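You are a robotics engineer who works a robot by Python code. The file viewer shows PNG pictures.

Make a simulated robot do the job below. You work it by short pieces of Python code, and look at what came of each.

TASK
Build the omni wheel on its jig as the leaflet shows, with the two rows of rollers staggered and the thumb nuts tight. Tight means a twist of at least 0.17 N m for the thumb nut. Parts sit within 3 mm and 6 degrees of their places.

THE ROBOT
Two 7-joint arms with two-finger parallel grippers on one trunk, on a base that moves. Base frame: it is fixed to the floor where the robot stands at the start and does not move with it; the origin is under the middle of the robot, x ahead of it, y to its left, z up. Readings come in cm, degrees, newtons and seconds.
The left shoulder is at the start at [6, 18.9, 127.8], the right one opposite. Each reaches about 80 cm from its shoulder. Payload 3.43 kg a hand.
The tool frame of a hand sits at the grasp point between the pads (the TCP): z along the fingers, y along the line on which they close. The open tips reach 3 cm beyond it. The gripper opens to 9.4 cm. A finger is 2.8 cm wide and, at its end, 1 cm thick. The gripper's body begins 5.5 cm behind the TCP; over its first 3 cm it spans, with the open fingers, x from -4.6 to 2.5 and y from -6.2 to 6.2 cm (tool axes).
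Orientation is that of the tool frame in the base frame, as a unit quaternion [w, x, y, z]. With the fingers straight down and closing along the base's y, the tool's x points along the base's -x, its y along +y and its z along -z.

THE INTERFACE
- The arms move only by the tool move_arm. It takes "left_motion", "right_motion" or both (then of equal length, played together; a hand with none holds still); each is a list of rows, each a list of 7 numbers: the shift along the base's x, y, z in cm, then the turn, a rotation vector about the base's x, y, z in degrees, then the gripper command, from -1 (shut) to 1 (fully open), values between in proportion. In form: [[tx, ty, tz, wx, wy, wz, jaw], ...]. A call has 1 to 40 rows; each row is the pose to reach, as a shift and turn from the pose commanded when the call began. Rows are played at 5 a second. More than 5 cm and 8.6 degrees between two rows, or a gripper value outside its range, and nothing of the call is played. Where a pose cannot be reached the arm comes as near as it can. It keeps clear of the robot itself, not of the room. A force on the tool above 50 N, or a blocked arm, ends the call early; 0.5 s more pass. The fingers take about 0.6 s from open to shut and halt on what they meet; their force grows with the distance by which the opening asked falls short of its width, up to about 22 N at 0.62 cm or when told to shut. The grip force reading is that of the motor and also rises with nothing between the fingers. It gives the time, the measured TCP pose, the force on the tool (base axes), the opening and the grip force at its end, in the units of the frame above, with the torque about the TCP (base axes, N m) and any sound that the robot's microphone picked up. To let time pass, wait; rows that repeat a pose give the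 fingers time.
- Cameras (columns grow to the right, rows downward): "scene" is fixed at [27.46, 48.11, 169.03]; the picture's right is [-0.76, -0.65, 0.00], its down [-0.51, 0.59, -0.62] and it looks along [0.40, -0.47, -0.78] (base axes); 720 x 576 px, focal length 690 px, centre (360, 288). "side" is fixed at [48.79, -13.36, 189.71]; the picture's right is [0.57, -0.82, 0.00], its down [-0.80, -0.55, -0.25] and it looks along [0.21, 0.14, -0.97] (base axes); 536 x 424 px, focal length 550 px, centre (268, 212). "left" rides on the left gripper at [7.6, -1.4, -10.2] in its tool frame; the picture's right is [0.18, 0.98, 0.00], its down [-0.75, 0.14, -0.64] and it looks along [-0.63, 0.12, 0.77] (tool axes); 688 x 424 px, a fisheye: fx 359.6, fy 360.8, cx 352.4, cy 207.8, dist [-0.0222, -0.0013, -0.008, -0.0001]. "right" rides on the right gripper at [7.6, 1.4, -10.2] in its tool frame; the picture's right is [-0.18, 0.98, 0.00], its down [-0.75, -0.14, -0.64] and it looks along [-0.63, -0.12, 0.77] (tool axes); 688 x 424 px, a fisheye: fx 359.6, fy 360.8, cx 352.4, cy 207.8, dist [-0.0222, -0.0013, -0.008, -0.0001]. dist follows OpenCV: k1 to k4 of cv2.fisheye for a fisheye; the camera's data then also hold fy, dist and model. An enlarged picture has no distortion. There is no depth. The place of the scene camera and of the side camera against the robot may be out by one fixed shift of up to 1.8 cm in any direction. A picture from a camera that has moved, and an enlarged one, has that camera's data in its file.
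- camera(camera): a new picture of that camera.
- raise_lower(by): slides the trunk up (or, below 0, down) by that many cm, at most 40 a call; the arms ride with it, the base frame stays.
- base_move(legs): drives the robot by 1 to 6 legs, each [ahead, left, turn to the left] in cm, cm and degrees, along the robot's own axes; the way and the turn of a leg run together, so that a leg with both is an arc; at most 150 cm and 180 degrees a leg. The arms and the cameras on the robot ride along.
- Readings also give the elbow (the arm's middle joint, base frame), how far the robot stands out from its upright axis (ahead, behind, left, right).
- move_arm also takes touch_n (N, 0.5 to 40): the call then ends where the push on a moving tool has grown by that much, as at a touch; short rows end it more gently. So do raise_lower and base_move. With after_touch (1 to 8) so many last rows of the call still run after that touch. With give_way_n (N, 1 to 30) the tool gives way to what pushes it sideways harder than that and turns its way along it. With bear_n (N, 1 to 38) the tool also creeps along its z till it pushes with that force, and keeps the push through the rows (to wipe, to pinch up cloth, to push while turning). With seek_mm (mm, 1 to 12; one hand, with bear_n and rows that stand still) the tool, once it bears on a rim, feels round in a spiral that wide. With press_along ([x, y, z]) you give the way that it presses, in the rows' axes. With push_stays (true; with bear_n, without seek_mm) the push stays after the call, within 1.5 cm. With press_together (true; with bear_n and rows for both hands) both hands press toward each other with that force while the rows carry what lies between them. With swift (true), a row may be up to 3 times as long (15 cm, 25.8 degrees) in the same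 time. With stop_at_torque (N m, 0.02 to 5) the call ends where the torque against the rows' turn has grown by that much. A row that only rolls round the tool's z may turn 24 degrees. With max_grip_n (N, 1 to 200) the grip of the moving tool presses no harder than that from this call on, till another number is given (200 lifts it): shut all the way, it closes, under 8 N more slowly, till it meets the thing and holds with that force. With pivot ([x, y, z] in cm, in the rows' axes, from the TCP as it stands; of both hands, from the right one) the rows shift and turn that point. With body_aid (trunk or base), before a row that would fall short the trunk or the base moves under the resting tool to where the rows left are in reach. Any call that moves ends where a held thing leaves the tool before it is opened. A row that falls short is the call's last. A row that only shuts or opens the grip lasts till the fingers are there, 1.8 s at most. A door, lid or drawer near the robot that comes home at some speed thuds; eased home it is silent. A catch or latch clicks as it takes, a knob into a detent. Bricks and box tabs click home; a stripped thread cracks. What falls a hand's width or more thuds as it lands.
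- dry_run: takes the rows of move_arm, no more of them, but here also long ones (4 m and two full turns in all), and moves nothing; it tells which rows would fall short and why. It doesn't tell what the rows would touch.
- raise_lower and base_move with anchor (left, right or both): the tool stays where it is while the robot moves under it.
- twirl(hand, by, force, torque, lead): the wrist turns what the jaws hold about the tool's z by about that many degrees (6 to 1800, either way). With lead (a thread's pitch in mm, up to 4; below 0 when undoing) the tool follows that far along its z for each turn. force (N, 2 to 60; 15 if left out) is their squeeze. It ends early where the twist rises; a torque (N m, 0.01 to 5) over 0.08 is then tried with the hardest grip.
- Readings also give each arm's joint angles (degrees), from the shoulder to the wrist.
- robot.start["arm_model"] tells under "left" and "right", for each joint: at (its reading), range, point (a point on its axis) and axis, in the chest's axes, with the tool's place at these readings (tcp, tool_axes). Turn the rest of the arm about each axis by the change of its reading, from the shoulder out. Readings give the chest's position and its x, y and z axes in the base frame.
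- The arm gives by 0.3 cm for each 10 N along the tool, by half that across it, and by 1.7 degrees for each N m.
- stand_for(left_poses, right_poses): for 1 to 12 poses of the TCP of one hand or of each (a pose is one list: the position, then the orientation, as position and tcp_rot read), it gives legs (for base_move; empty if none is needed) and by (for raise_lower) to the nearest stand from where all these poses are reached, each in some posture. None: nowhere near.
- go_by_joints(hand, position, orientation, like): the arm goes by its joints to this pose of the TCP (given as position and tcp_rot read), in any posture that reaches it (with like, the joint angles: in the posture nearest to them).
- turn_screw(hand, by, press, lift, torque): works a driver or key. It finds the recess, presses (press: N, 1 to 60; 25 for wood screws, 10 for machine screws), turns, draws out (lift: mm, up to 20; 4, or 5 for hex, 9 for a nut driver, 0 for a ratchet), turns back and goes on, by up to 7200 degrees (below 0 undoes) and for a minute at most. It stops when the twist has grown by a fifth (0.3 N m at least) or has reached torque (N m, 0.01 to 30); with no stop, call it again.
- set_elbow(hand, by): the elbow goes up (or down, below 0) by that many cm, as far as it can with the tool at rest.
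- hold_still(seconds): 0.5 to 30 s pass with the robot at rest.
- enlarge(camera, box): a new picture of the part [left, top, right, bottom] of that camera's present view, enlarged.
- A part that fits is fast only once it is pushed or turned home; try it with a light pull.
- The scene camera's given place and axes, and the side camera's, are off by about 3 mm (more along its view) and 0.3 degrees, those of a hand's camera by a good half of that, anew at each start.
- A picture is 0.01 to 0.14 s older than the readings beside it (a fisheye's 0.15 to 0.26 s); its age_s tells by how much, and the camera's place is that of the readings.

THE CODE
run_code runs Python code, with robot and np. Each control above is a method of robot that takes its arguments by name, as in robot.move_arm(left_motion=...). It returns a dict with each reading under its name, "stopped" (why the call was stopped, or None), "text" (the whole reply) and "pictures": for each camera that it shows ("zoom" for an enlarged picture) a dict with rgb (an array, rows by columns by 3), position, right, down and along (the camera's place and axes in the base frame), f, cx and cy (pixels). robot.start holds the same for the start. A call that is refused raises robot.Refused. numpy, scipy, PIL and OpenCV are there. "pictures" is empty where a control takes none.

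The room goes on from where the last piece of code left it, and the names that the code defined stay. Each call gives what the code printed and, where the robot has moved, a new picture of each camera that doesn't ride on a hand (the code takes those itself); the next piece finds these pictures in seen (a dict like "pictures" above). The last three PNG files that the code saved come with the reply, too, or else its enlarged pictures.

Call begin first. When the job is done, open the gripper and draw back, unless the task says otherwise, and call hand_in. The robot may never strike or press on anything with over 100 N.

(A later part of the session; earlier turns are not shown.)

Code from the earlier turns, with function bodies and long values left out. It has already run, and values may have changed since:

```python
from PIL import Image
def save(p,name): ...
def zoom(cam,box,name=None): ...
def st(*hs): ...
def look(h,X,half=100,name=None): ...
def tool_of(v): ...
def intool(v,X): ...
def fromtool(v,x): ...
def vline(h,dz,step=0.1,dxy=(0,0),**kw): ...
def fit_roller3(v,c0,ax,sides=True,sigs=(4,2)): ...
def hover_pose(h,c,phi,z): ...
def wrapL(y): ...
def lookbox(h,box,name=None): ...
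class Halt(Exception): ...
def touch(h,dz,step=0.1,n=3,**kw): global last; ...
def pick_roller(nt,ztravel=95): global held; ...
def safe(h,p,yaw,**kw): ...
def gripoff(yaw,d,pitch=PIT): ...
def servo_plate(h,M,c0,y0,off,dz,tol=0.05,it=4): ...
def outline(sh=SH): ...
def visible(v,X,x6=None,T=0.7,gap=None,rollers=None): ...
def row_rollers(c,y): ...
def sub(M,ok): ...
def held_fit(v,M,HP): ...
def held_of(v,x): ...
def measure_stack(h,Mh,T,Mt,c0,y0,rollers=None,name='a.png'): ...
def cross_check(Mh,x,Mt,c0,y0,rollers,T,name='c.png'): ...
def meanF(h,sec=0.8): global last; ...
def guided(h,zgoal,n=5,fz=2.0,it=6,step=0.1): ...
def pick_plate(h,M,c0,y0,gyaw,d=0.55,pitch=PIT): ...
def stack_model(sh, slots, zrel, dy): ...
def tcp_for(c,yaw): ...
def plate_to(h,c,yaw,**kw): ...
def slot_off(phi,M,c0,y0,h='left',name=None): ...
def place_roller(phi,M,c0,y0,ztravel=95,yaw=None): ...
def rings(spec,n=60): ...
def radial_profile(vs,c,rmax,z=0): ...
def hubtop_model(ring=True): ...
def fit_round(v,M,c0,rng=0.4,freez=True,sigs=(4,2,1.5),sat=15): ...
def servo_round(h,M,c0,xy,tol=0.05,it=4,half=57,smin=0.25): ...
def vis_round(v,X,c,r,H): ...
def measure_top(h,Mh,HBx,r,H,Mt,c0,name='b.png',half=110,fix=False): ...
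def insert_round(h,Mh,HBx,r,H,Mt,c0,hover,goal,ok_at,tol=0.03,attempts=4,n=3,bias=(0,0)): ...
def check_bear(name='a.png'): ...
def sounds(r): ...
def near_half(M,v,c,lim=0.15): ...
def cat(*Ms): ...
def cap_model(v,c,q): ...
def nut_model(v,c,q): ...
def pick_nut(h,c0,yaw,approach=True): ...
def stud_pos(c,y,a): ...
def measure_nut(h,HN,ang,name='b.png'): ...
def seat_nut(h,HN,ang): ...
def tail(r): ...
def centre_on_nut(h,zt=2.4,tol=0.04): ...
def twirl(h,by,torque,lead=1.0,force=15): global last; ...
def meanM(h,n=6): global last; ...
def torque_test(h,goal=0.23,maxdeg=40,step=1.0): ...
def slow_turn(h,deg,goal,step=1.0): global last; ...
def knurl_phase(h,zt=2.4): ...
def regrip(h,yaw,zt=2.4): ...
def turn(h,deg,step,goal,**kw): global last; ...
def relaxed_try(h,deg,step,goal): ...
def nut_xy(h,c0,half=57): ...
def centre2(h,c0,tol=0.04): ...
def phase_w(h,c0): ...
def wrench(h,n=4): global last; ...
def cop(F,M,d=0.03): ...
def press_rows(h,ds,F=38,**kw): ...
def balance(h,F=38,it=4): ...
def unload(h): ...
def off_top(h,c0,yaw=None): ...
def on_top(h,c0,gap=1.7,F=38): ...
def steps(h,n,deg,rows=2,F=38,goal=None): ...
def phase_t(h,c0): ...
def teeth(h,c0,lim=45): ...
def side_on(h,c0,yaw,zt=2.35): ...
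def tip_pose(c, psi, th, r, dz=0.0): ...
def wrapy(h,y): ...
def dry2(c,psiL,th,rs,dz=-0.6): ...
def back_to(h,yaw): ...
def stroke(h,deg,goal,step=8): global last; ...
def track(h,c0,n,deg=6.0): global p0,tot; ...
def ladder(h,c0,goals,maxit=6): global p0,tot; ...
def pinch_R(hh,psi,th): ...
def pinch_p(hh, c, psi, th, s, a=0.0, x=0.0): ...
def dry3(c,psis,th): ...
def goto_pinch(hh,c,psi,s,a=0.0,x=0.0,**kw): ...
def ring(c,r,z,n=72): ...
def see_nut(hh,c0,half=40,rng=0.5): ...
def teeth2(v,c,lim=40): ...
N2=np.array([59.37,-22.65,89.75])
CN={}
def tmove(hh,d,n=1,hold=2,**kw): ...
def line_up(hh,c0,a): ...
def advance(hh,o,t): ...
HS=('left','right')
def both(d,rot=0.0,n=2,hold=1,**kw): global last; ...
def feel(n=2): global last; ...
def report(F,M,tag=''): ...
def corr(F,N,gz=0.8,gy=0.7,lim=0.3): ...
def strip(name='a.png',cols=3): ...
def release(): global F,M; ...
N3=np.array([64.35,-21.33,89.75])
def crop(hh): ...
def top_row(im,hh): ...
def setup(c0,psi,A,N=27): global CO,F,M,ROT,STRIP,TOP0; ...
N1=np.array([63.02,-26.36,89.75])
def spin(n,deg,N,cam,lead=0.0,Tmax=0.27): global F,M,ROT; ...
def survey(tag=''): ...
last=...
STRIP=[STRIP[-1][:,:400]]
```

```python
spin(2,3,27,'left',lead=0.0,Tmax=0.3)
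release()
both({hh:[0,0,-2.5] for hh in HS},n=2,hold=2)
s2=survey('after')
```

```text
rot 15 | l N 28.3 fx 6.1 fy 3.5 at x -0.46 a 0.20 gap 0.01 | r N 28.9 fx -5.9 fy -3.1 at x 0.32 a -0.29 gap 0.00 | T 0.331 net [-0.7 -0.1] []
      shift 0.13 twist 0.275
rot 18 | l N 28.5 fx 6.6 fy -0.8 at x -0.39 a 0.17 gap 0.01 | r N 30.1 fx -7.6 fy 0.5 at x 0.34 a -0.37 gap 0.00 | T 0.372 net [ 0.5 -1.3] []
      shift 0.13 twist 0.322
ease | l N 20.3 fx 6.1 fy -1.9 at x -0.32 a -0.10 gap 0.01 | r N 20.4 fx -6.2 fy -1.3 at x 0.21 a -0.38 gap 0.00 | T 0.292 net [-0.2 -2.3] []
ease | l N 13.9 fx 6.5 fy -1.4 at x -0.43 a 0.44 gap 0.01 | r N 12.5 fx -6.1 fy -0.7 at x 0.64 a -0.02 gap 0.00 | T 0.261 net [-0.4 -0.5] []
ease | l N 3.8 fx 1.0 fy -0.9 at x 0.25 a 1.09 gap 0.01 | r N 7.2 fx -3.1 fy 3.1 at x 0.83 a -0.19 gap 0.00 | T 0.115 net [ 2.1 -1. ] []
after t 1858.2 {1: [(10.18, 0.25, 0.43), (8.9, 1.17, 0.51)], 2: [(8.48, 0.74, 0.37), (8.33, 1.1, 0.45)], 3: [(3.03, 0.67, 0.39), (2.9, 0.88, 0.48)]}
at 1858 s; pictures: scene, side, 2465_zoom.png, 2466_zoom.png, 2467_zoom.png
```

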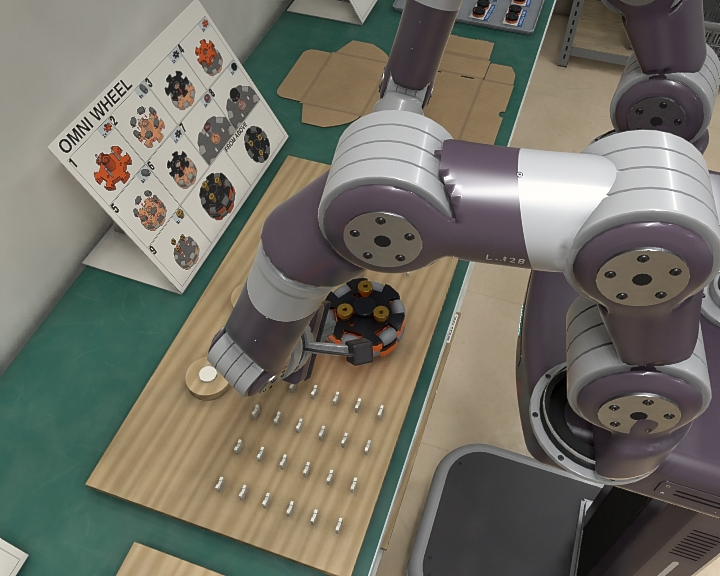

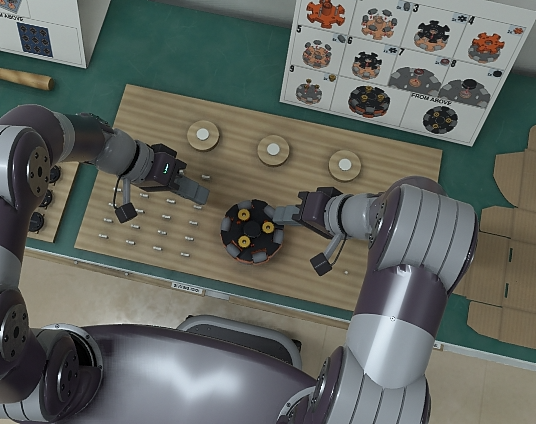

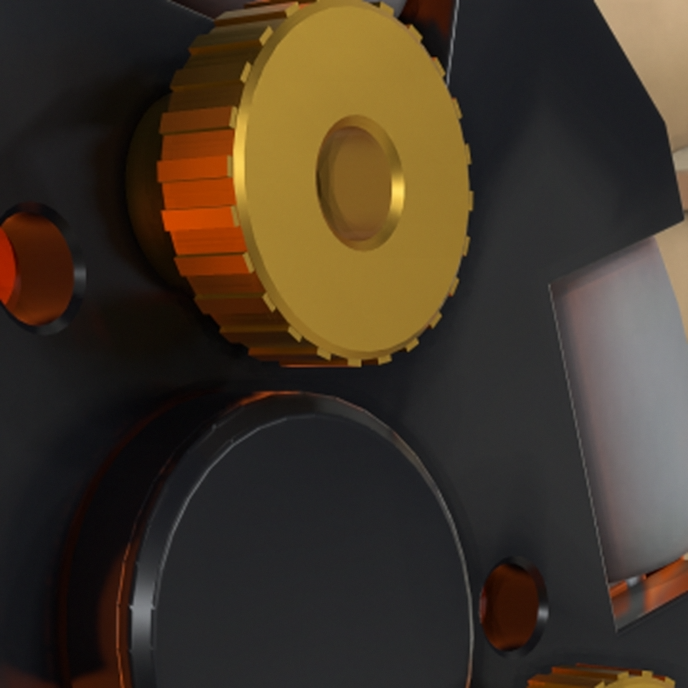

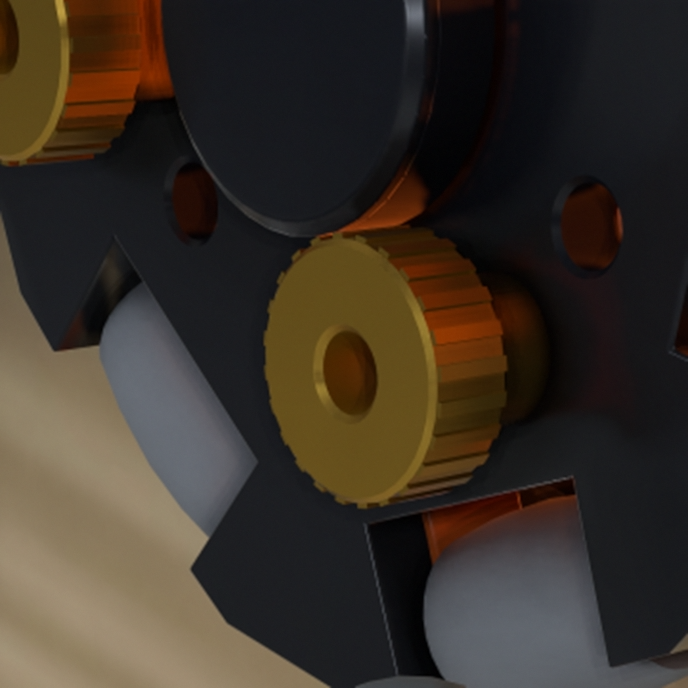

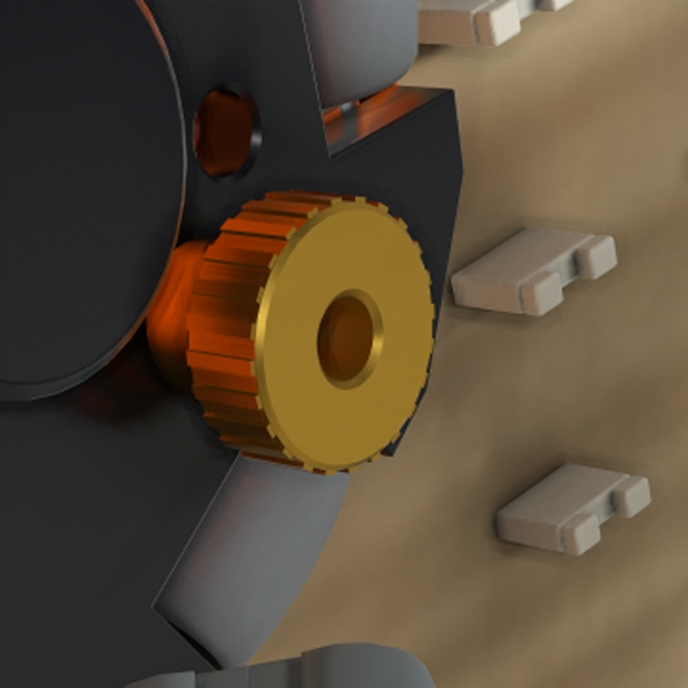

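```python
safe('left',[61,-6,101],0,hold=0); safe('right',[61,-41,101],0,hold=0)
safe('left',[60,-1,99],-90,hold=0,jaw=1.0); safe('right',[60,-46,99],90,hold=0,jaw=1.0)
safe('left',[60,-3,95],-90,pitch=-35,hold=2); safe('right',[60,-44,95],90,pitch=-35,hold=2)
st()
hub=np.array([62.2,-23.4,86.3])
va=look('left',hub,75); vb=look('right',hub,75)
Image.fromarray(np.hstack([va['rgb'][::-1,::-1],vb['rgb'][::-1,::-1]])).save('a.png')
z1=zoom('side',[205,185,300,280]); z2=zoom('side',[285,40,475,150])
save(z1,'b.png'); save(z2,'c.png')
```

```text
left t 1870.6 P [59.976 -3.149 95.25 ] ypr [-90.202 -35.078   0.388] F [ 0.131 -0.483  0.2  ] M [0.004 0.009 0.02 ] gap 9.4 gf 0.0 J [23.0, 12.3, 61.7, 89.9, 50.6, 43.4, -158.7] stop None
right t 1870.6 P [ 60.035 -44.028  95.13 ] ypr [ 90.392 -35.172  -0.333] F [-0.502  0.092  0.4  ] M [-0.015  0.017  0.02 ] gap 9.41 gf 0.0 J [27.7, 28.5, 36.9, 103.8, 51.0, 41.2, -166.0] stop None
at 1871 s; pictures: scene, side, a.png, b.png, c.png
```

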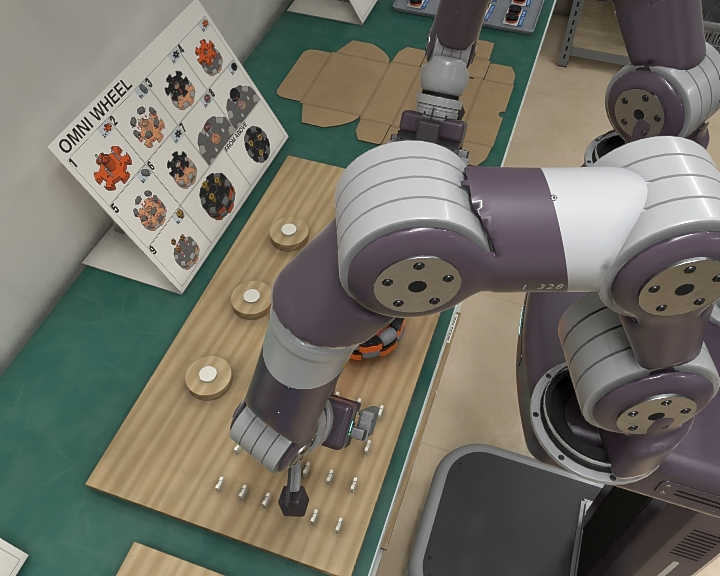

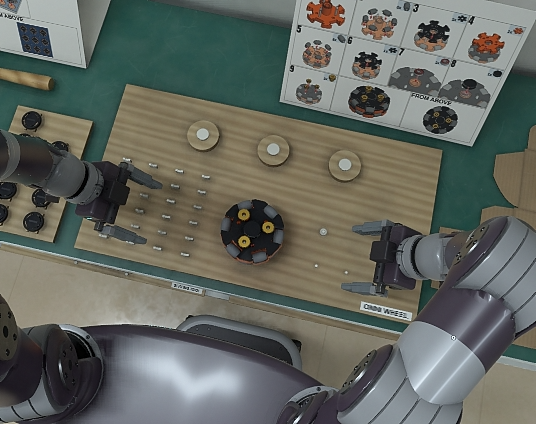

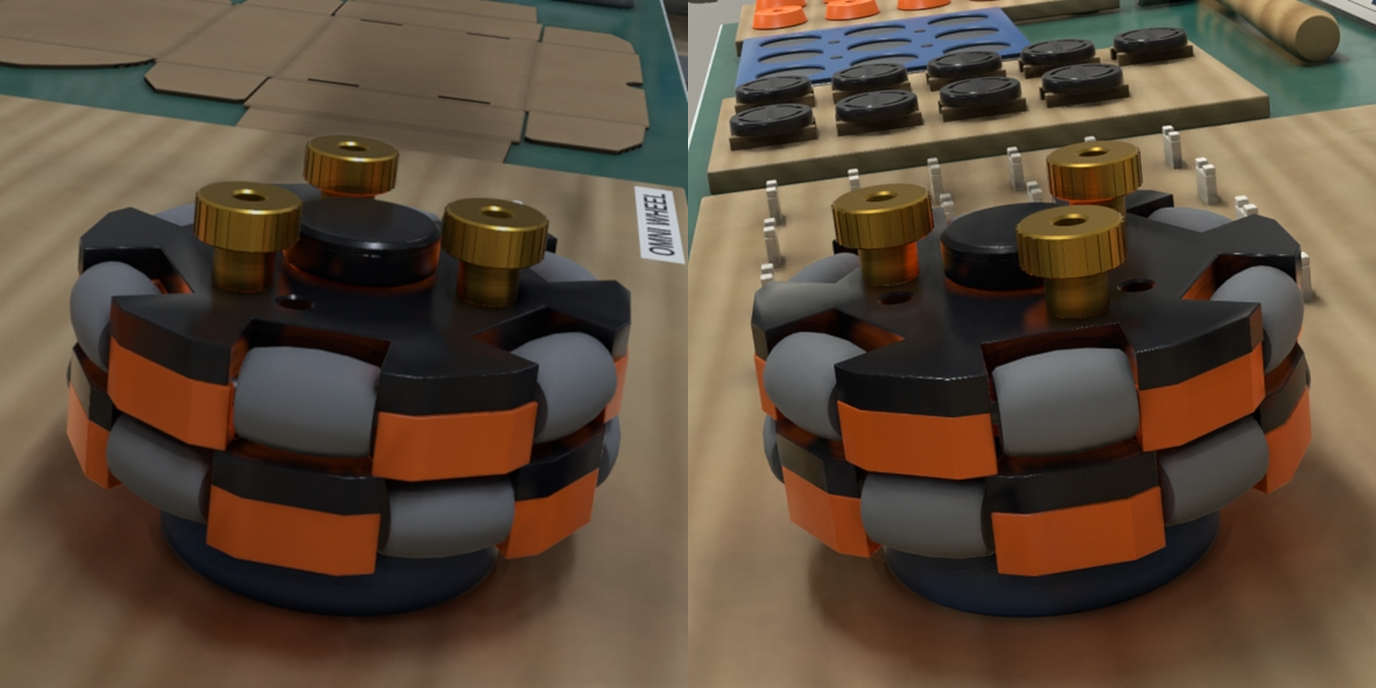

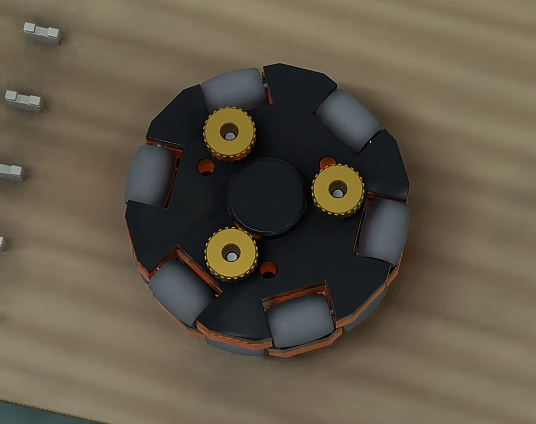

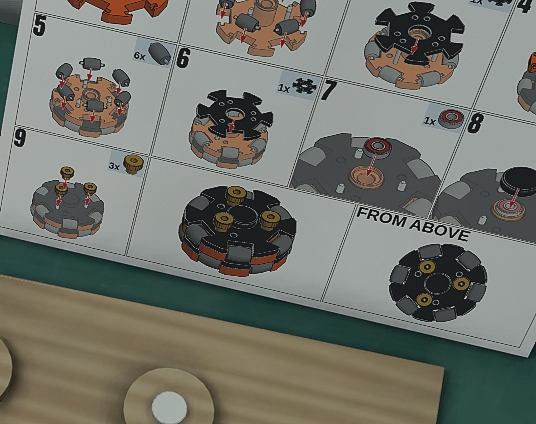

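```python
safe('left',[59,0,104],-90,hold=0); safe('right',[59,-47,104],90,hold=0)
safe('left',[55,2,106],-20,hold=1); safe('right',[55,-49,106],20,hold=1)
last=robot.hold_still(seconds=3); st(); print(sounds(last))
save(zoom('scene',[305,260,425,375]),'a.png')
```

```text
left t 1880.7 P [ 55.163   1.93  106.08 ] ypr [-20.21   0.     0.  ] F [-0.594  0.129 -0.2  ] M [ 0.011 -0.026  0.01 ] gap 9.4 gf 0.0 J [12.5, -11.7, 40.3, 121.4, -0.1, 30.0, -32.4] stop None
right t 1880.7 P [ 55.099 -48.941 105.98 ] ypr [20.244  0.173  0.189] F [ 0.111  0.279 -0.5  ] M [-0.007 -0.019 -0.02 ] gap 9.41 gf 0.0 J [18.8, 2.9, 20.0, 131.8, -0.4, 25.5, -38.9] stop None
[]
at 1881 s; pictures: scene, side, a.png
```

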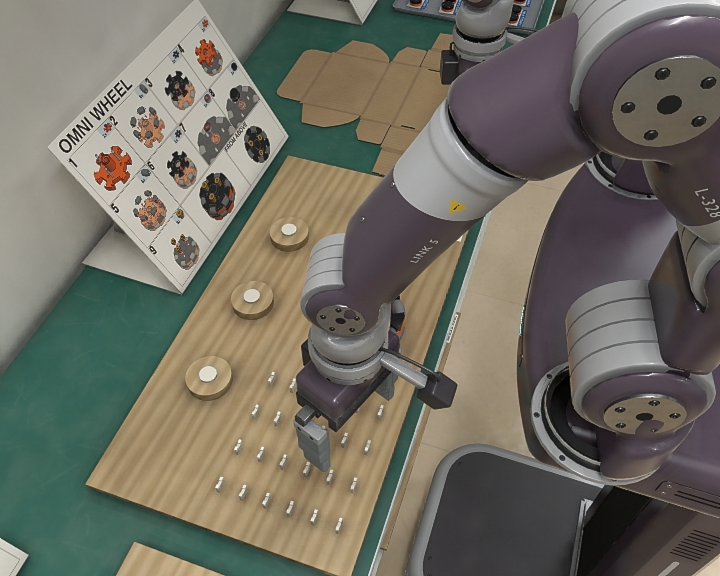

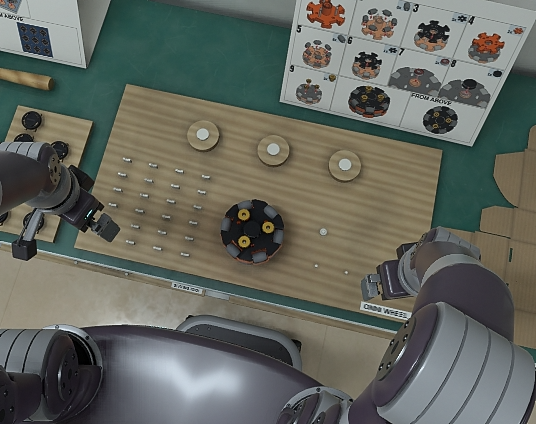

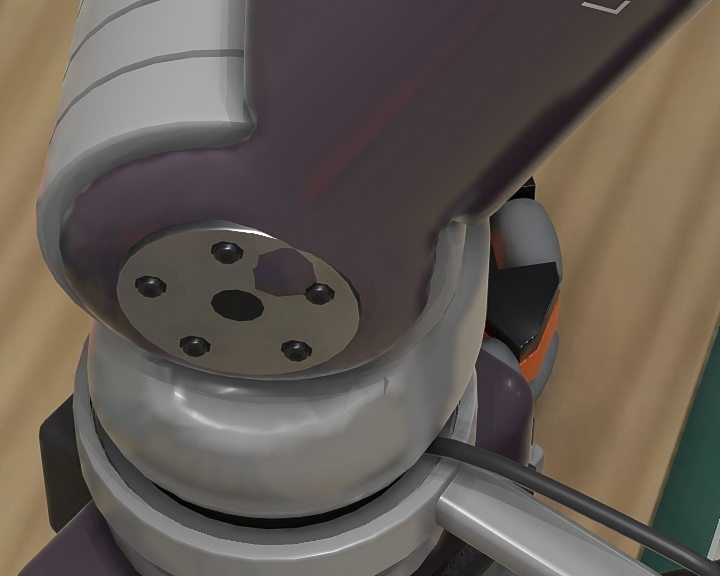

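Request:
hand_in()

```text
Handed in.
```

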